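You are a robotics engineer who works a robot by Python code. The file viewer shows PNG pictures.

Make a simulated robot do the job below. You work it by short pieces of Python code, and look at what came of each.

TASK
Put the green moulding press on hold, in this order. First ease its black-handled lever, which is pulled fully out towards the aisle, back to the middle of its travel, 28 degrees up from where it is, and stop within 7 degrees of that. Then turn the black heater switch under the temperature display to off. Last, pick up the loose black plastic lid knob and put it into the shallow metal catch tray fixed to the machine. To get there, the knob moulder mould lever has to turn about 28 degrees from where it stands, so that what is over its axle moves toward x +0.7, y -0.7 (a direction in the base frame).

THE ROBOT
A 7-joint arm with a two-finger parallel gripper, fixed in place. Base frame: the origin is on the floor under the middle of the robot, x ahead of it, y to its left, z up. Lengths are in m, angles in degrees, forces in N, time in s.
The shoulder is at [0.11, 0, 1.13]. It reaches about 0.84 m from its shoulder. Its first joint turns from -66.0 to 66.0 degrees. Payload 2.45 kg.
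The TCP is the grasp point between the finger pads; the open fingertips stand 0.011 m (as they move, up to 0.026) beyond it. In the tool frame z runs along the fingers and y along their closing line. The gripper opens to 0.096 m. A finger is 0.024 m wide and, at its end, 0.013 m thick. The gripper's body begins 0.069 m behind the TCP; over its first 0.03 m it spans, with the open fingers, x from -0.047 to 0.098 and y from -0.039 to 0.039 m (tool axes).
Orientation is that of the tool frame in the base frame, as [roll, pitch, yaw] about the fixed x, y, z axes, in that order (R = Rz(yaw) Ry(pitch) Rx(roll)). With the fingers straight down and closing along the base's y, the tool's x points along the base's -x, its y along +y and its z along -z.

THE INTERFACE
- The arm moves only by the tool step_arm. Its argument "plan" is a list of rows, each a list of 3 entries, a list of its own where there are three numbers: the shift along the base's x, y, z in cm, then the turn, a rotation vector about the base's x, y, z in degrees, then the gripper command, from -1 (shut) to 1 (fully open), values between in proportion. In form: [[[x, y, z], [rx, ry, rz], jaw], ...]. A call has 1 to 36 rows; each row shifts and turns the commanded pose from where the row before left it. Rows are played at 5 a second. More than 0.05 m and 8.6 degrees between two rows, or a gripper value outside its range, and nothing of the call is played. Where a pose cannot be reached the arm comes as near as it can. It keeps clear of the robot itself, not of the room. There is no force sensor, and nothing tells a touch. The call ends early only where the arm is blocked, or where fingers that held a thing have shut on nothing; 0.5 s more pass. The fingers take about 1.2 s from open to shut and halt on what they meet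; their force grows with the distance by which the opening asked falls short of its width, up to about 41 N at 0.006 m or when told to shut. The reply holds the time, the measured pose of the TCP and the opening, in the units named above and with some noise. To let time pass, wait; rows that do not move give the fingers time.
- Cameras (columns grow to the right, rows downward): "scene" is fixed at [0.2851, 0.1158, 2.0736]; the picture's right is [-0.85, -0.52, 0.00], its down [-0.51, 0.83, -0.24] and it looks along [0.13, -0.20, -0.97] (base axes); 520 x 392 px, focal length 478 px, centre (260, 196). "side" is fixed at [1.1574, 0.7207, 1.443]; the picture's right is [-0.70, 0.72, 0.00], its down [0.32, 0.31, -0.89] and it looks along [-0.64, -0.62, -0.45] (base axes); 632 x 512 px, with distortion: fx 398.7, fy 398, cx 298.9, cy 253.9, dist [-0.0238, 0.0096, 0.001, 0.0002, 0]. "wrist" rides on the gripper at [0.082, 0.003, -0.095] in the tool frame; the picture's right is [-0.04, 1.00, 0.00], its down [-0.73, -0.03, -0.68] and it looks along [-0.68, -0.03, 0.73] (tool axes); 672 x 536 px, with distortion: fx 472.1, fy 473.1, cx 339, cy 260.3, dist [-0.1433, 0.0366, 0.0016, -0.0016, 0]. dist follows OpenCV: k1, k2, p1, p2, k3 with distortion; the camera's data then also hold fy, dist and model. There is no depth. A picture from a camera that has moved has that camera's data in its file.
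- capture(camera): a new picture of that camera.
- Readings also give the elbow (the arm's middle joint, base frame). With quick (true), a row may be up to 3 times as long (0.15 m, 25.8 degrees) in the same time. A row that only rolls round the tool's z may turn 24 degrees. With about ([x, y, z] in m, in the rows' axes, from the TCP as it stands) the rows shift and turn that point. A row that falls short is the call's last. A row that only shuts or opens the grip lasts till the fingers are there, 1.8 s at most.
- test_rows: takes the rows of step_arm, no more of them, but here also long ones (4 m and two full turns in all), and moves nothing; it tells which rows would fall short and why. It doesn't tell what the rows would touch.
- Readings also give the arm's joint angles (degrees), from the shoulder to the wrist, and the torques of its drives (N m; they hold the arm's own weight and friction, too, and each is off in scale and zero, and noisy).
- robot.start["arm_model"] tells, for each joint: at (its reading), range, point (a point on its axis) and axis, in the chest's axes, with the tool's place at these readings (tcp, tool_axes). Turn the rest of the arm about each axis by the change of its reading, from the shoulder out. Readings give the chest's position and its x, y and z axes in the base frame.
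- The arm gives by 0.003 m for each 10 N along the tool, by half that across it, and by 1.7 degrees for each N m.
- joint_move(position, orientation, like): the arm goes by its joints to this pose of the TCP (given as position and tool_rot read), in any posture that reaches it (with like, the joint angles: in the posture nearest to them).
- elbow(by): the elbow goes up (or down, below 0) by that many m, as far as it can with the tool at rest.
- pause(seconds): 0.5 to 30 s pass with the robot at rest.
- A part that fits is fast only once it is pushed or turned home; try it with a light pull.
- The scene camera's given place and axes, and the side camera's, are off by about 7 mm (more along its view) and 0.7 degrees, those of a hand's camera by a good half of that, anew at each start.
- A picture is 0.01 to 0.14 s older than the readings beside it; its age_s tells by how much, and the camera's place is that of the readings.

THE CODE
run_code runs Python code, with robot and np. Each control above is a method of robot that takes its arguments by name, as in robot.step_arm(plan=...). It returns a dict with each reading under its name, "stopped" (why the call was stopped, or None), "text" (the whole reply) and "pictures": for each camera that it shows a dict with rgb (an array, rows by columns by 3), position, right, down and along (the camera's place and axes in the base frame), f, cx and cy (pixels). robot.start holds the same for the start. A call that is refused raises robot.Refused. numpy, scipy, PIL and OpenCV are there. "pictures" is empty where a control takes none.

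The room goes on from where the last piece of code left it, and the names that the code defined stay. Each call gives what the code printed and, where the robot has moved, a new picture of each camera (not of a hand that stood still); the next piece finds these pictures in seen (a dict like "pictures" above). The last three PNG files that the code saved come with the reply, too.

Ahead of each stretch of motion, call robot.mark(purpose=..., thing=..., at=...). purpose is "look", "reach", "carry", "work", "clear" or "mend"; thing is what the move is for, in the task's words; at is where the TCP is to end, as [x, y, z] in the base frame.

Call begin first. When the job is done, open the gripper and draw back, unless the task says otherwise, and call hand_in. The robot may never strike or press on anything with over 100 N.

Request:
begin()

```text
The code runs in /workdir/runs/start0.
time: 0.0
position: [0.2966, -0.2191, 1.3528]
tool_rot: [-180.0, 0.0, 180.0]
grip_width: 0.096
joint angles: [45.2, -2.8, -3.9, 75.4, -0.2, 107.4, -49.3]
joint torques: [-0.25, -4.75, -0.57, -4.55, -0.02, -0.08, -0.03]
elbow: [0.1158, -0.0105, 1.4548]
chest position: [0.109, -0.0007, 1.1297]
chest axes: [[1.0, 0.0004, 0.0], [-0.0004, 1.0, 0.0], [0.0, 0.0, 1.0]]
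at 0 s; pictures: scene, wrist, side
```

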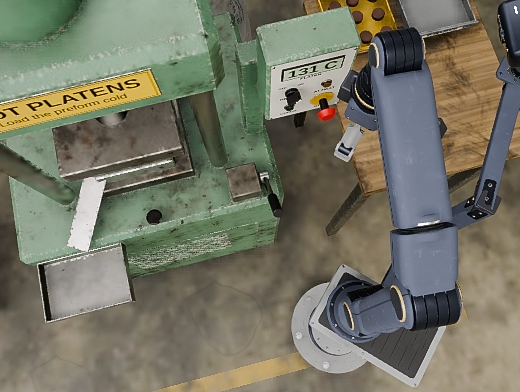

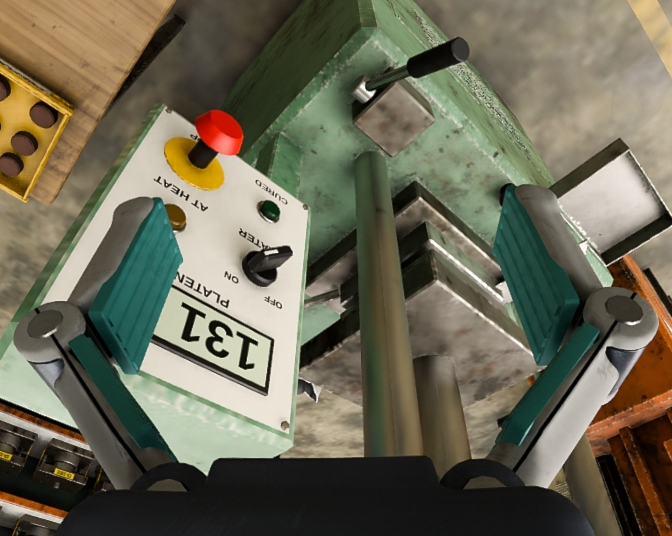

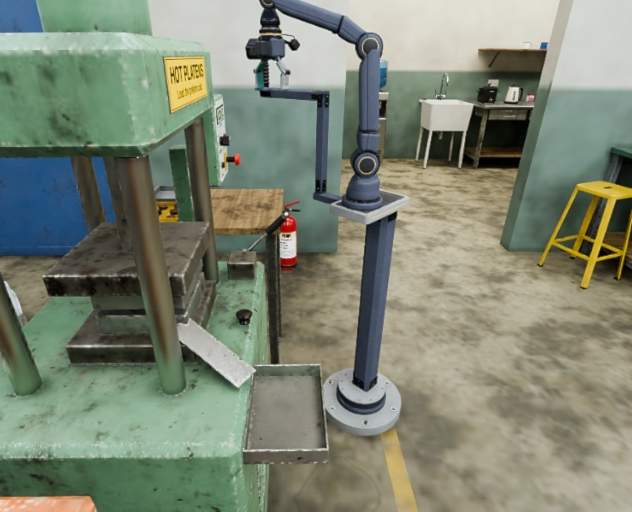

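```python
import numpy as np, cv2
from PIL import Image
s=robot.start
print(s.keys())
for k,v in s.items():
    if k not in('pictures',): print(k,v)
for c,p in s['pictures'].items():
    print(c,{k:(v if k!='rgb' else v.shape) for k,v in p.items()})
    im=Image.fromarray(p['rgb']); im.resize((im.width*2,im.height*2),Image.LANCZOS).save(f'{c}0.png')
```

```text
dict_keys(['stopped', 'text', 'time', 'position', 'tool_rot', 'grip_width', 'joint angles', 'joint torques', 'elbow', 'chest position', 'chest axes', 'pictures', 'arm_model'])
stopped None
text time: 0.0
position: [0.2966, -0.2191, 1.3528]
tool_rot: [-180.0, 0.0, 180.0]
grip_width: 0.096
joint angles: [45.2, -2.8, -3.9, 75.4, -0.2, 107.4, -49.3]
joint torques: [-0.25, -4.75, -0.57, -4.55, -0.02, -0.08, -0.03]
elbow: [0.1158, -0.0105, 1.4548]
chest position: [0.109, -0.0007, 1.1297]
chest axes: [[1.0, 0.0004, 0.0], [-0.0004, 1.0, 0.0], [0.0, 0.0, 1.0]]
time 0.0
position [0.2966, -0.2191, 1.3528]
tool_rot [-180.0, 0.0, 180.0]
grip_width 0.096
joint angles [45.2, -2.8, -3.9, 75.4, -0.2, 107.4, -49.3]
joint torques [-0.25, -4.75, -0.57, -4.55, -0.02, -0.08, -0.03]
elbow [0.1158, -0.0105, 1.4548]
chest position [0.109, -0.0007, 1.1297]
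chest axes [[1.0, 0.0004, 0.0], [-0.0004, 1.0, 0.0], [0.0, 0.0, 1.0]]
arm_model {'at': [45.25, -2.82, -3.92, 75.42, -0.21, 107.39, -49.26], 'range': [[-64.0, 64.0], [-84.0, 118.0], [-147.0, 147.0], [2.0, 147.0], [-164.0, 164.0], [-115.0, 115.0], [-172.0, 172.0]], 'point': [[0.0, 0.0, -0.116], [0.0, 0.0, 0.0], [-0.0034, 0.0034, 0.0966], [0.007, -0.0097, 0.3234], [0.0608, -0.0723, 0.3784], [0.1869, -0.2186, 0.4389], [0.1869, -0.2186, 0.3739]], 'axis': [[0.0, 0.0, -1.0], [0.7101, 0.7041, 0.0], [-0.0347, 0.035, 0.9988], [0.7566, 0.6539, 0.0034], [0.6232, -0.7227, 0.299], [0.7573, 0.653, -0.0001], [0.0, -0.0001, -1.0]], 'slides': [False, False, False, False, False, False, False], 'tcp': [0.1869, -0.2186, 0.2223], 'tool_axes': [[-1.0, -0.0005, 0.0], [-0.0005, 1.0, -0.0001], [0.0, -0.0001, -1.0]]}
scene {'position': array([0.2851, 0.1158, 2.0736]), 'right': array([-0.8517, -0.524 ,  0.    ]), 'down': array([-0.5088,  0.827 , -0.2391]), 'along': array([ 0.1253, -0.2037, -0.971 ]), 'f': 477.7, 'cx': 260.0, 'cy': 196.0, 'age_s': 0.019, 'rgb': (392, 520, 3)}
wrist {'position': array([ 0.2143, -0.2148,  1.4477]), 'right': array([ 0.0387,  0.9992, -0.001 ]), 'down': array([ 0.734 , -0.0277,  0.6786]), 'along': array([ 0.678 , -0.027 , -0.7346]), 'f': 472.1, 'cx': 339.0, 'cy': 260.3, 'fy': 473.1, 'dist': array([-0.1433,  0.0366,  0.0016, -0.0016,  0.    ]), 'model': 'radial', 'age_s': 0.047, 'rgb': (536, 672, 3)}
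side {'position': array([1.1574, 0.7207, 1.443 ]), 'right': array([-0.699 ,  0.7151,  0.    ]), 'down': array([ 0.3213,  0.314 , -0.8934]), 'along': array([-0.6389, -0.6245, -0.4493]), 'f': 398.7, 'cx': 298.9, 'cy': 253.9, 'fy': 398.0, 'dist': array([-0.0238,  0.0096,  0.001 ,  0.0002,  0.    ]), 'model': 'radial', 'age_s': 0.02, 'rgb': (512, 632, 3)}
at 0 s; pictures: scene0.png, wrist0.png, side0.png
```

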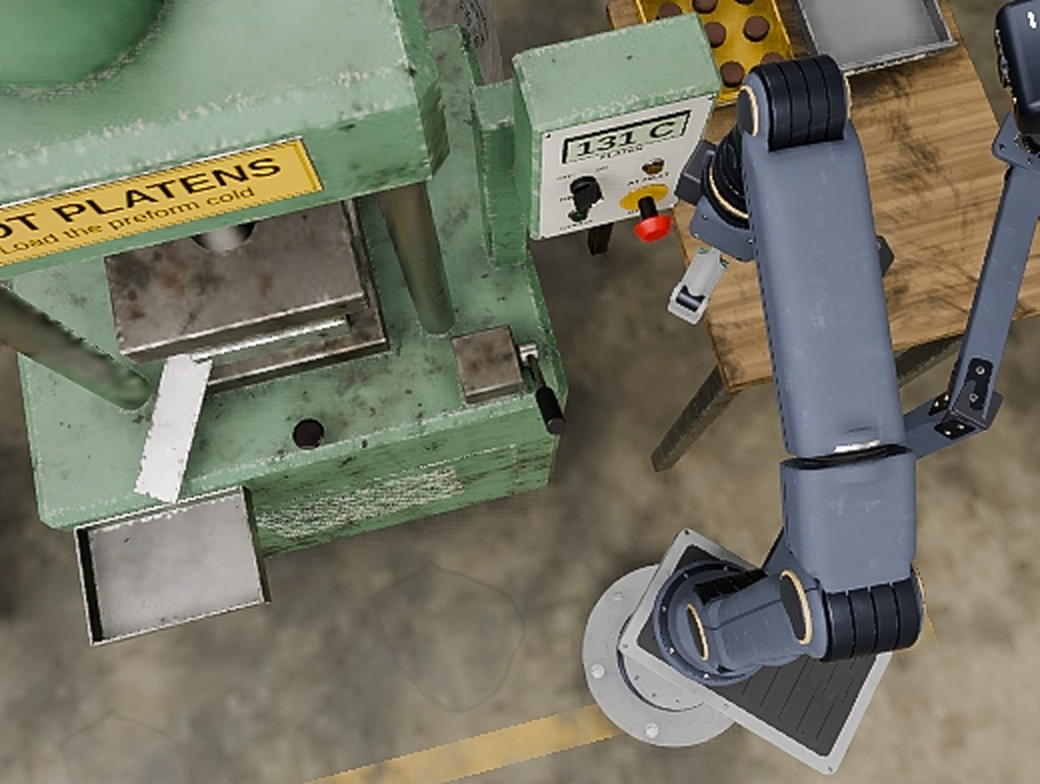

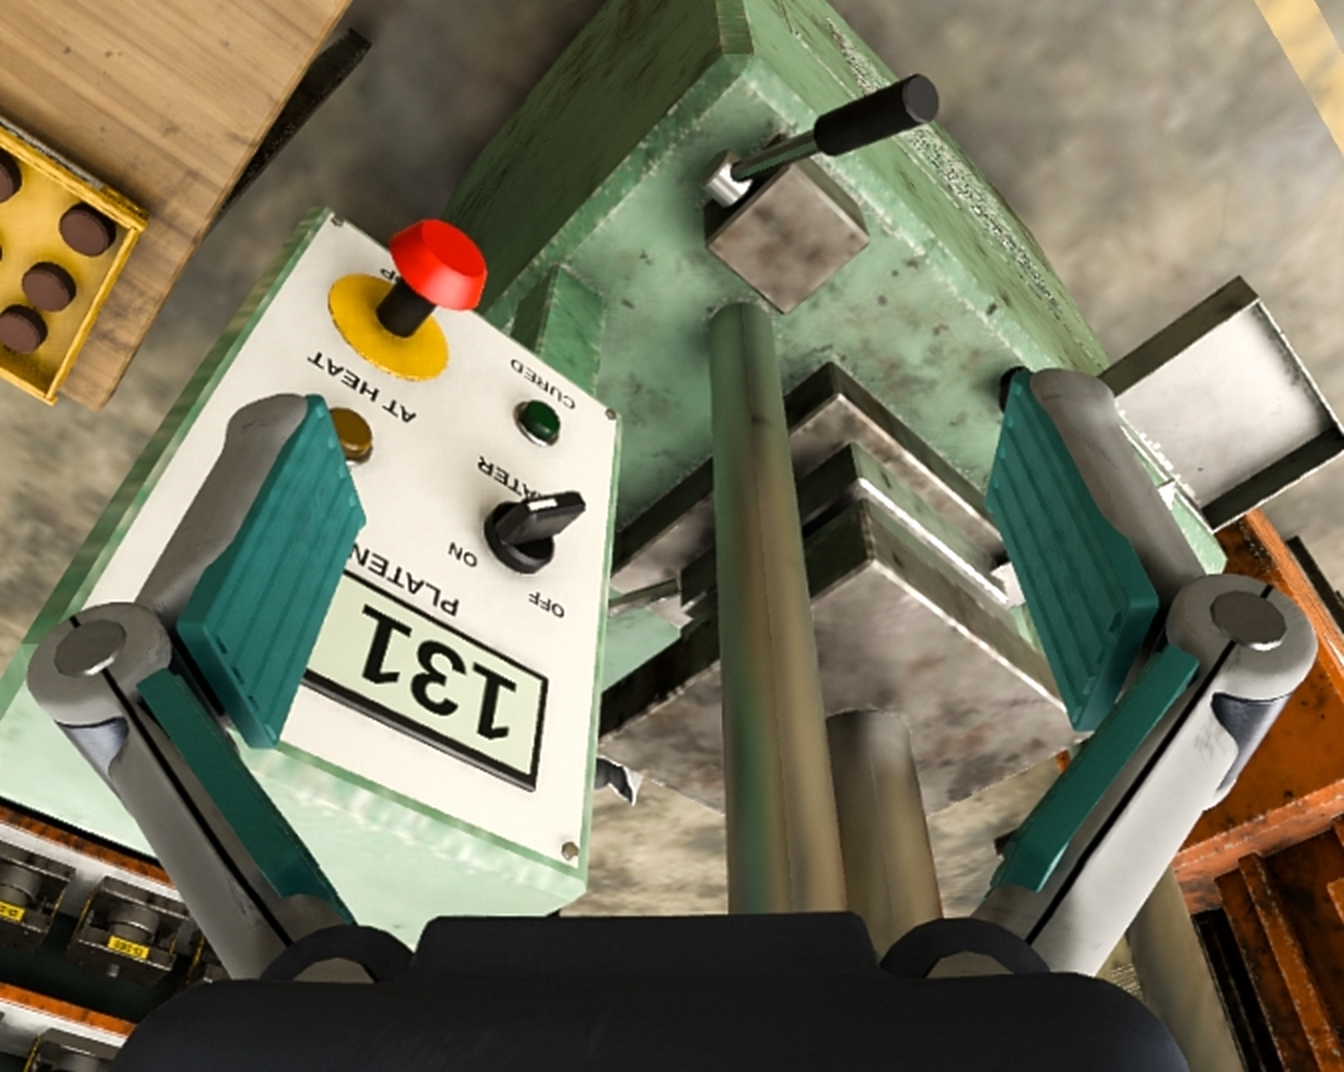

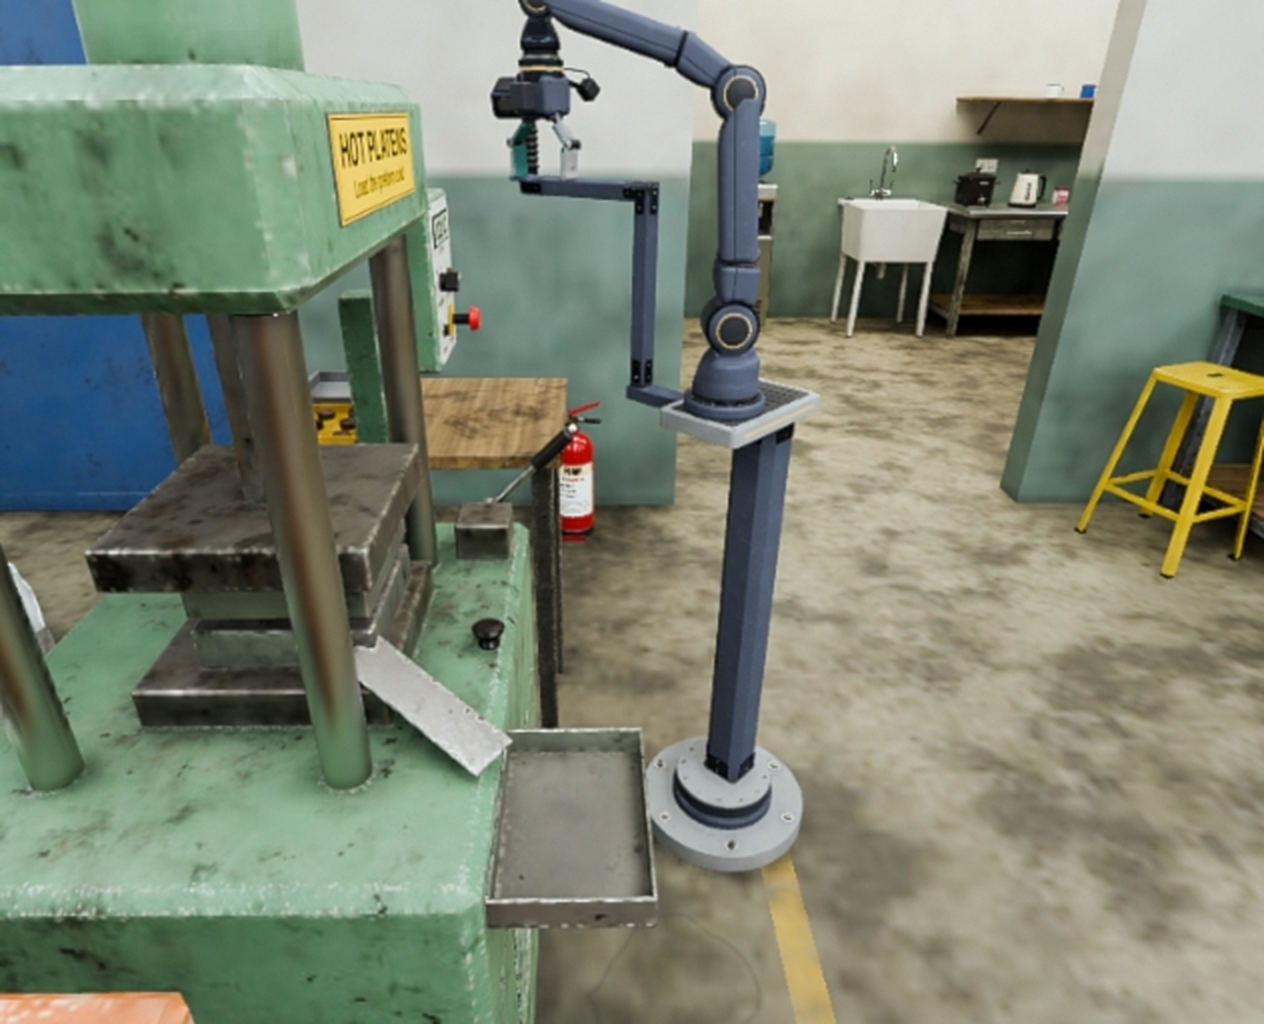

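```python
from scipy.spatial.transform import Rotation as Rot
from scipy.optimize import least_squares
from PIL import ImageDraw
P0=robot.start['pictures']
def Kd(p):
    K=np.array([[p['f'],0,p['cx']],[0,p.get('fy',p['f']),p['cy']],[0,0,1.]])
    return K,np.array(p.get('dist',np.zeros(5)),float)
def Rc(p): return np.array([p['right'],p['down'],p['along']],float)
def ray(p,uv):
    K,d=Kd(p)
    n=cv2.undistortPointsIter(np.array([[uv]],float),K,d,None,None,(3,100,1e-9))[0,0]
    v=Rc(p).T@np.array([n[0],n[1],1]); return np.array(p['position'],float),v/np.linalg.norm(v)
def proj(p,X):
    K,d=Kd(p); X=np.atleast_2d(np.array(X,float))
    c=(X-p['position'])@Rc(p).T
    return cv2.projectPoints(c,np.zeros(3),np.zeros(3),K,d)[0][:,0].squeeze()
def tri(obs):
    A=np.zeros((3,3));b=np.zeros(3)
    for p,uv in obs:
        o,v=ray(p,uv);M=np.eye(3)-np.outer(v,v);A+=M;b+=M@o
    X=np.linalg.solve(A,b)
    return X,[np.round(proj(p,X)-uv,1) for p,uv in obs]
def onz(p,uv,z):
    o,v=ray(p,uv);return o+v*(z-o[2])/v[2]
def crop(p,box,name,S=8,marks=(),step=10):
    rgb=p['rgb'] if isinstance(p,dict) else p
    x0,y0,x1,y1=box
    im=Image.fromarray(rgb).crop(box).resize(((x1-x0)*S,(y1-y0)*S),Image.BICUBIC)
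    d=ImageDraw.Draw(im)
    for x in range((x0//step+1)*step,x1,step):
        X=(x-x0+.5)*S; d.line([X,0,X,8],fill='yellow'); d.text((X-8,10),str(x),fill='yellow')
    for y in range((y0//step+1)*step,y1,step):
        Y=(y-y0+.5)*S; d.line([0,Y,8,Y],fill='yellow'); d.text((10,Y-5),str(y),fill='yellow')
    for m in marks:
        X=(m[0]-x0+.5)*S;Y=(m[1]-y0+.5)*S
        d.line([X-5,Y,X+5,Y],fill='red');d.line([X,Y-5,X,Y+5],fill='red')
    im.save(name)
def avg(cam,n=8):
    ps=[robot.capture(camera=cam)['pictures'][cam] for _ in range(n)]
    p=dict(ps[0]);p['rgb']=np.mean([q['rgb'] for q in ps],0).round().astype(np.uint8)
    for k in('position','right','down','along'): p[k]=np.mean([q[k] for q in ps],0)
    return p
A0={c:avg(c) for c in('scene','wrist','side')}
crop(A0['scene'],(210,145,300,230),'a.png',10)
crop(A0['wrist'],(340,20,480,165),'b.png',7)
crop(A0['side'],(215,195,305,290),'c.png',10)
```

```text
at 0 s; pictures: a.png, b.png, c.png
```

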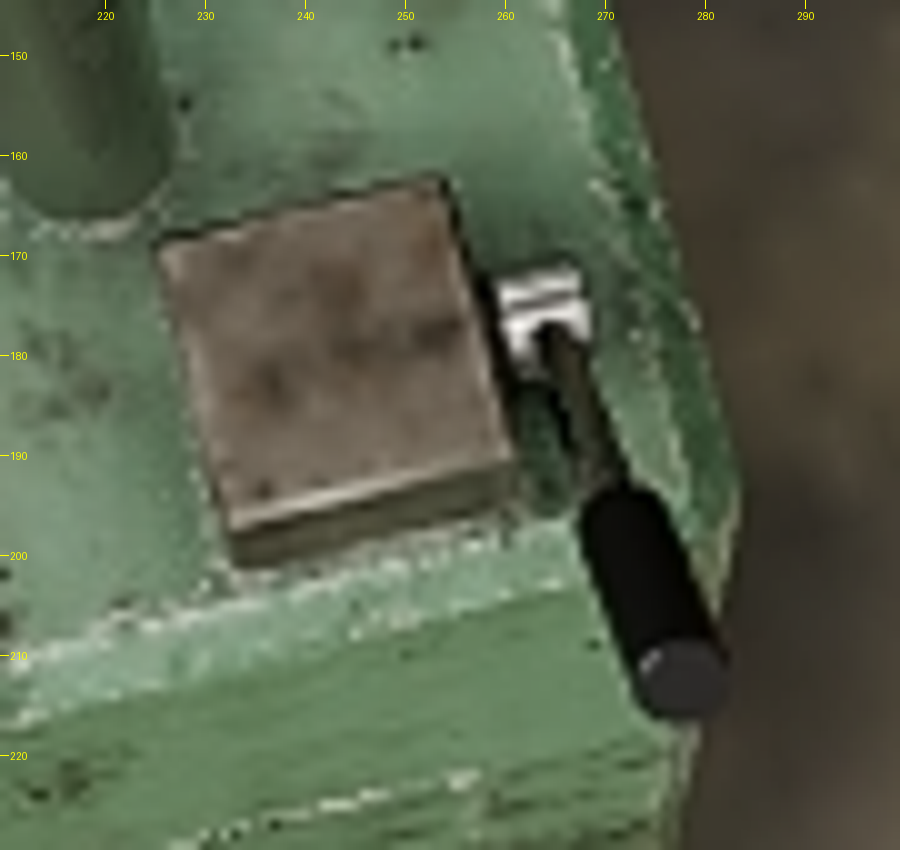

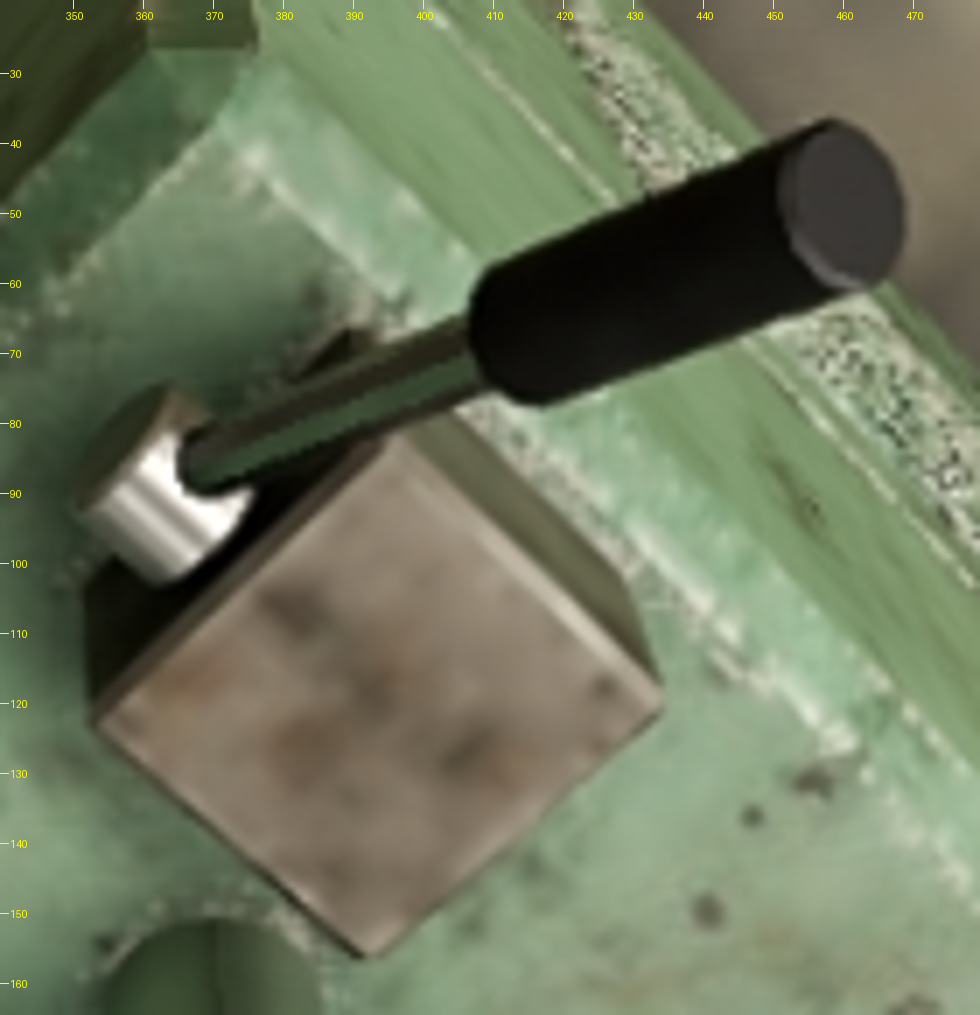

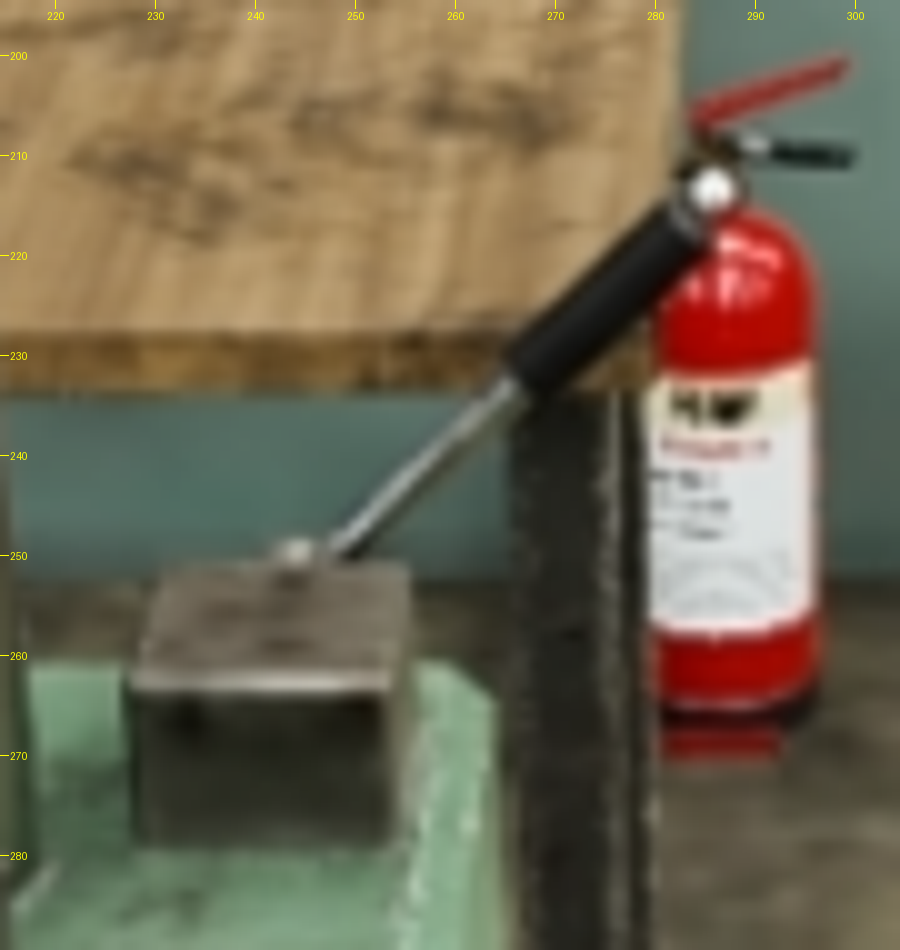

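```python
sc,wr,sd=A0['scene'],A0['wrist'],A0['side']
np.set_printoptions(precision=4,suppress=True)
pts={
'tip':[(sc,(277.7,212.3)),(wr,(459.6,48.7)),(sd,(283.7,216.5))],
'hbase':[(sc,(271.6,196)),(wr,(415,66.5)),(sd,(267,232.3))],
'hub':[(sc,(263.8,176.3)),(wr,(363,88.6)),(sd,(244.3,253.3))],
'bx_back_near':[(sc,(254,162.3)),(wr,(352.5,122.5)),(sd,(231,251))],
'bx_front_near':[(sc,(260.7,190.3)),(wr,(396,82)),(sd,(255.3,251))],
'bx_front_far':[(sc,(232,197.3)),(wr,(434,120)),(sd,(253.5,262.7))],
'bx_back_far':[(sc,(225,169)),(wr,(392,156.5)),(sd,(228,262.7))],
}
for k,o in pts.items():
    print(k,*tri(o)); print('     ',tri(o[:2])[0],tri(o[1:])[0],tri(o[::2])[0])
crop(sc,(255,35,370,135),'a.png',9)
crop(wr,(130,90,330,450),'b.png',3,step=20)
crop(sd,(195,85,255,195),'c.png',9)
```

```text
tip [ 0.3689 -0.1052  0.9943] [array([ 1.6, -2.2]), array([0.1, 5.6]), array([2.3, 1. ])]
      [ 0.3699 -0.1021  0.9767] [ 0.3669 -0.1098  0.9953] [ 0.373  -0.1028  0.998 ]
hbase [ 0.4063 -0.1413  0.9421] [array([ 1.3, -1.5]), array([-1.4,  6. ]), array([2.6, 1. ])]
      [ 0.4071 -0.1388  0.926 ] [ 0.4046 -0.1449  0.9427] [ 0.4106 -0.1399  0.9457]
hub [ 0.4599 -0.194   0.8688] [array([ 1.3, -2. ]), array([0.1, 4.6]), array([2.5, 1.1])]
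      [ 0.4633 -0.1933  0.8458] [ 0.4586 -0.1984  0.8692] [ 0.464  -0.1912  0.8735]
bx_back_near [ 0.4993 -0.2089  0.8852] [array([ 1.3, -2.1]), array([-0.1,  4.8]), array([2.7, 1.3])]
      [ 0.5032 -0.2083  0.8633] [ 0.4981 -0.2133  0.8856] [ 0.5033 -0.206   0.8903]
bx_front_near [ 0.4454 -0.1541  0.8857] [array([ 1.2, -2.4]), array([-0.2,  4.7]), array([2.9, 1.1])]
      [ 0.4476 -0.1519  0.8648] [ 0.4443 -0.1588  0.8863] [ 0.4494 -0.1518  0.89  ]
bx_front_far [ 0.4984 -0.1011  0.8834] [array([ 1.5, -2.6]), array([0.8, 4.1]), array([2.7, 1.3])]
      [ 0.5027 -0.0978  0.8613] [ 0.4968 -0.1065  0.8841] [ 0.5022 -0.0977  0.8888]
bx_back_far [ 0.553  -0.1546  0.8837] [array([ 1.8, -2. ]), array([0.7, 4.7]), array([2.4, 1.5])]
      [ 0.5597 -0.1532  0.8592] [ 0.5506 -0.1598  0.8839] [ 0.5571 -0.1506  0.8901]
at 0 s; pictures: a.png, b.png, c.png
```

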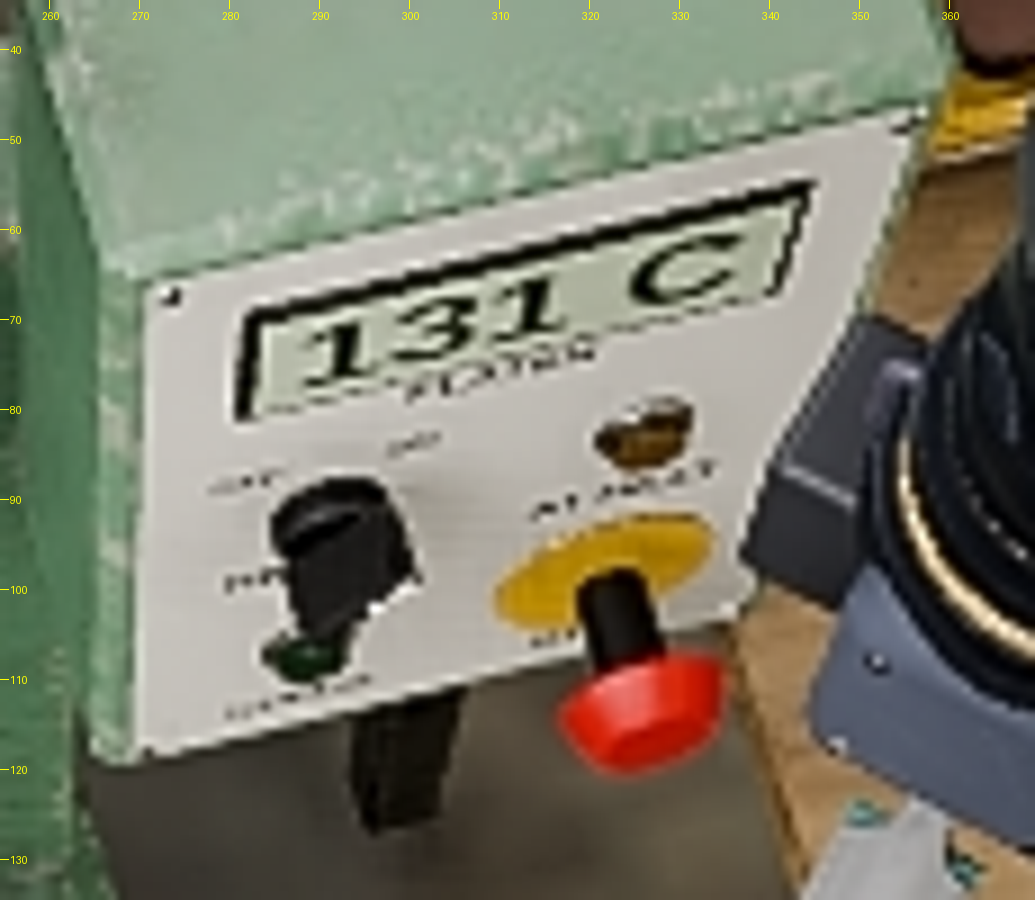

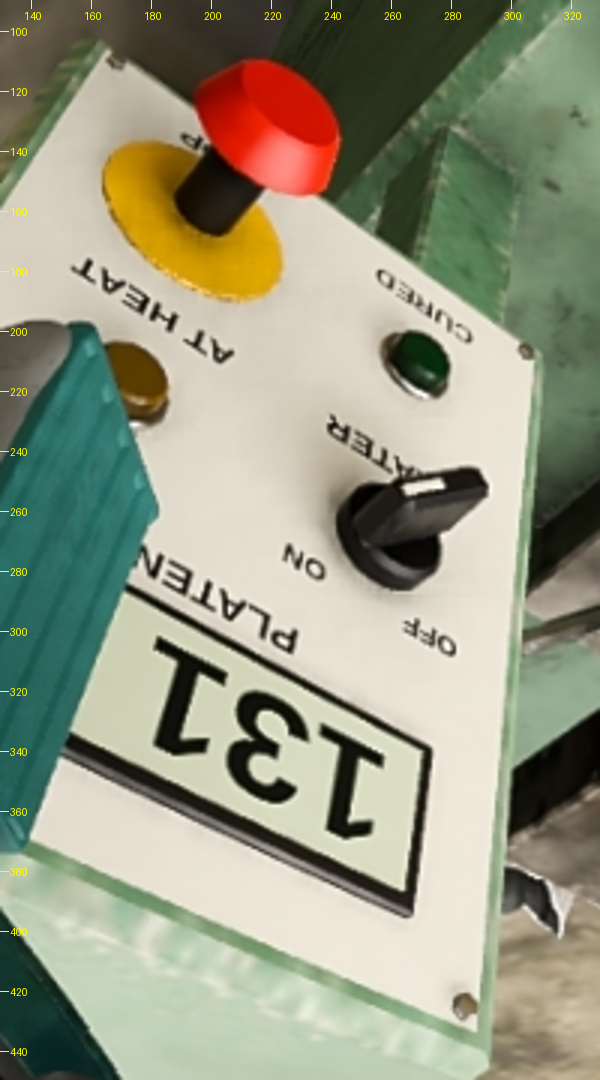

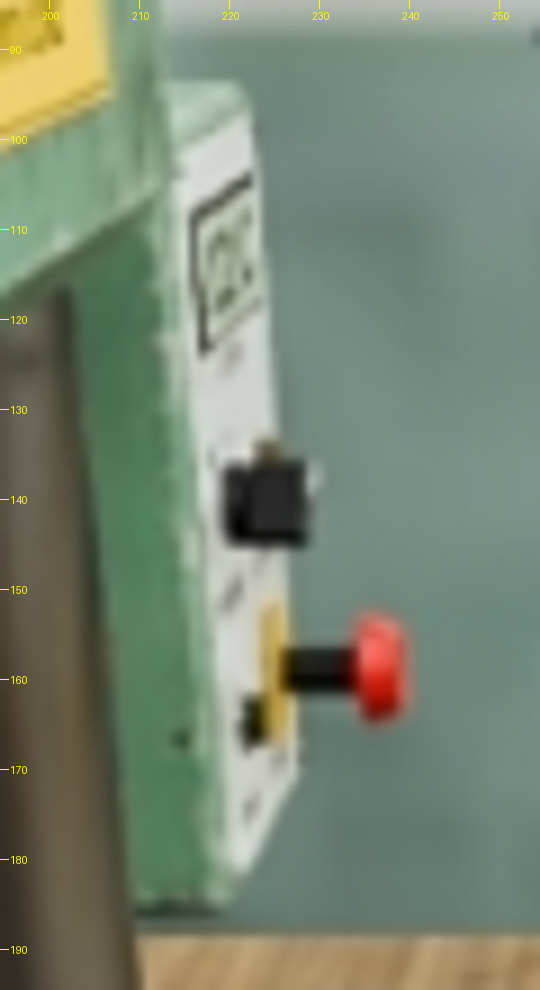

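```python
crop(sc,(20,160,200,335),'a.png',6)
crop(wr,(480,120,672,300),'b.png',6)
crop(sd,(160,290,345,475),'c.png',6)
```

```text
at 0 s; pictures: a.png, b.png, c.png
```

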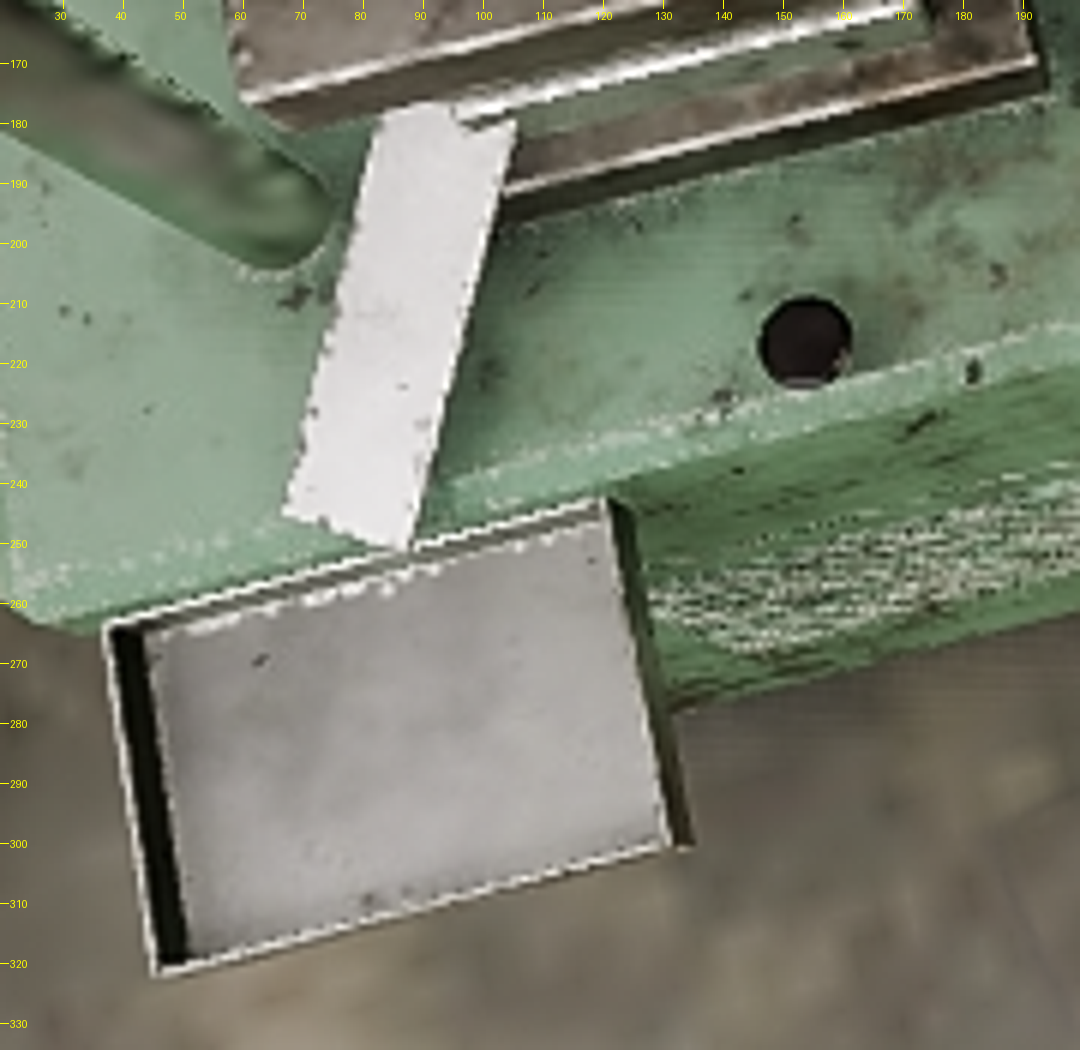

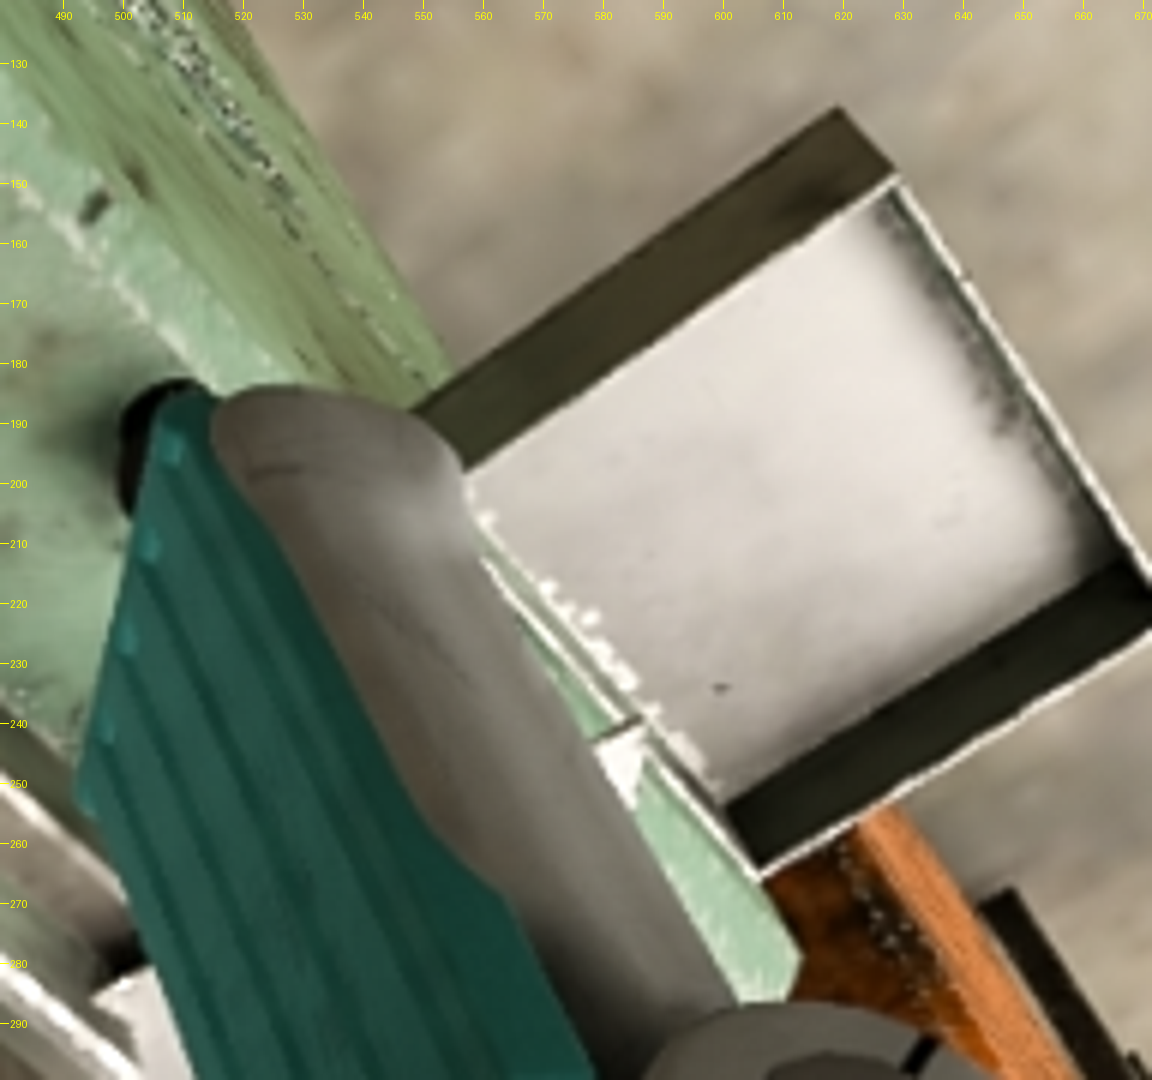

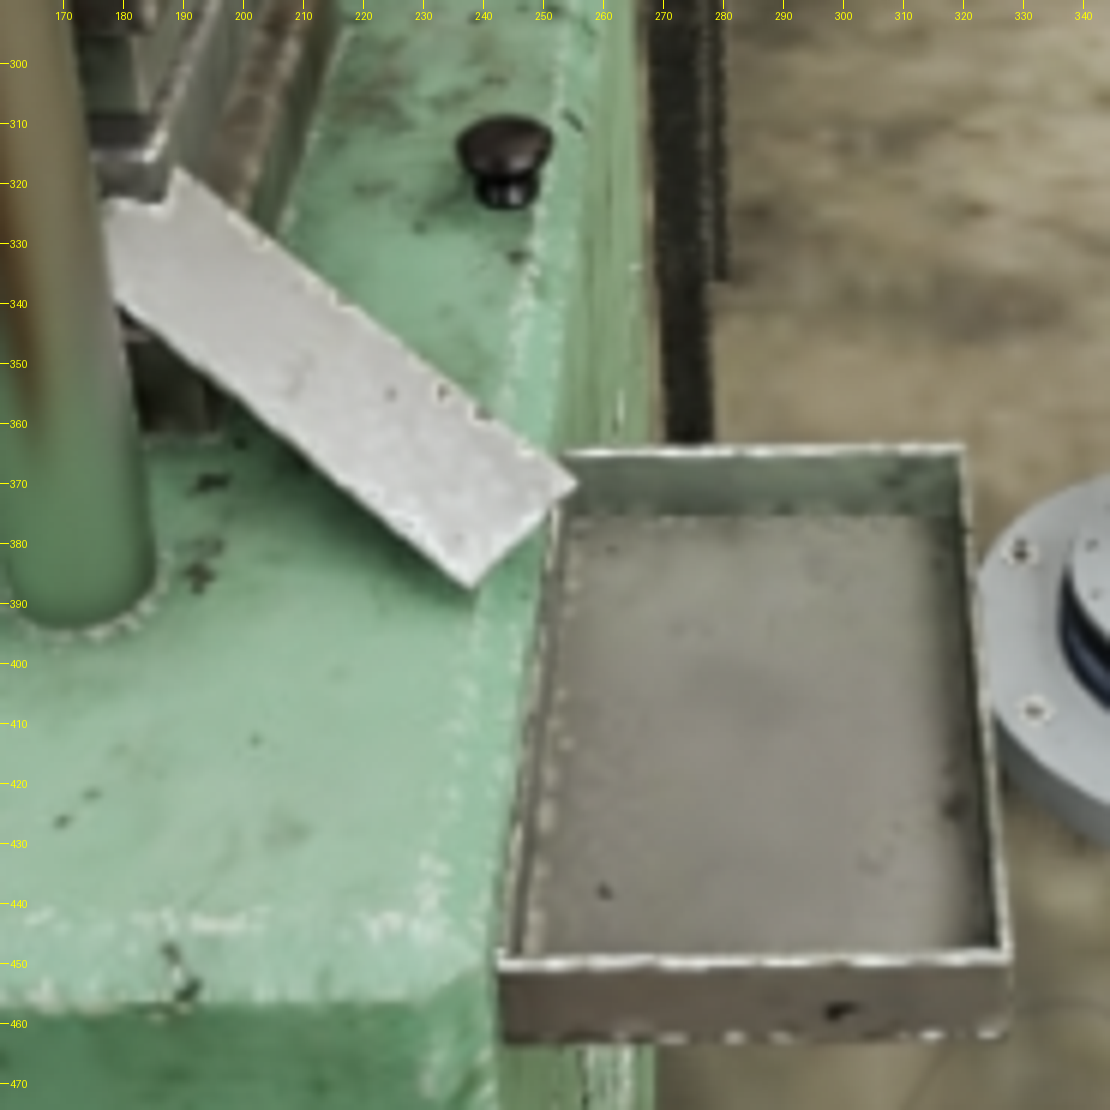

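```python
crop(sd,(235,0,420,230),'a.png',5)
crop(sc,(280,240,480,392),'b.png',6)
crop(sd,(315,355,410,445),'c.png',9)
```

```text
at 0 s; pictures: a.png, b.png, c.png
```

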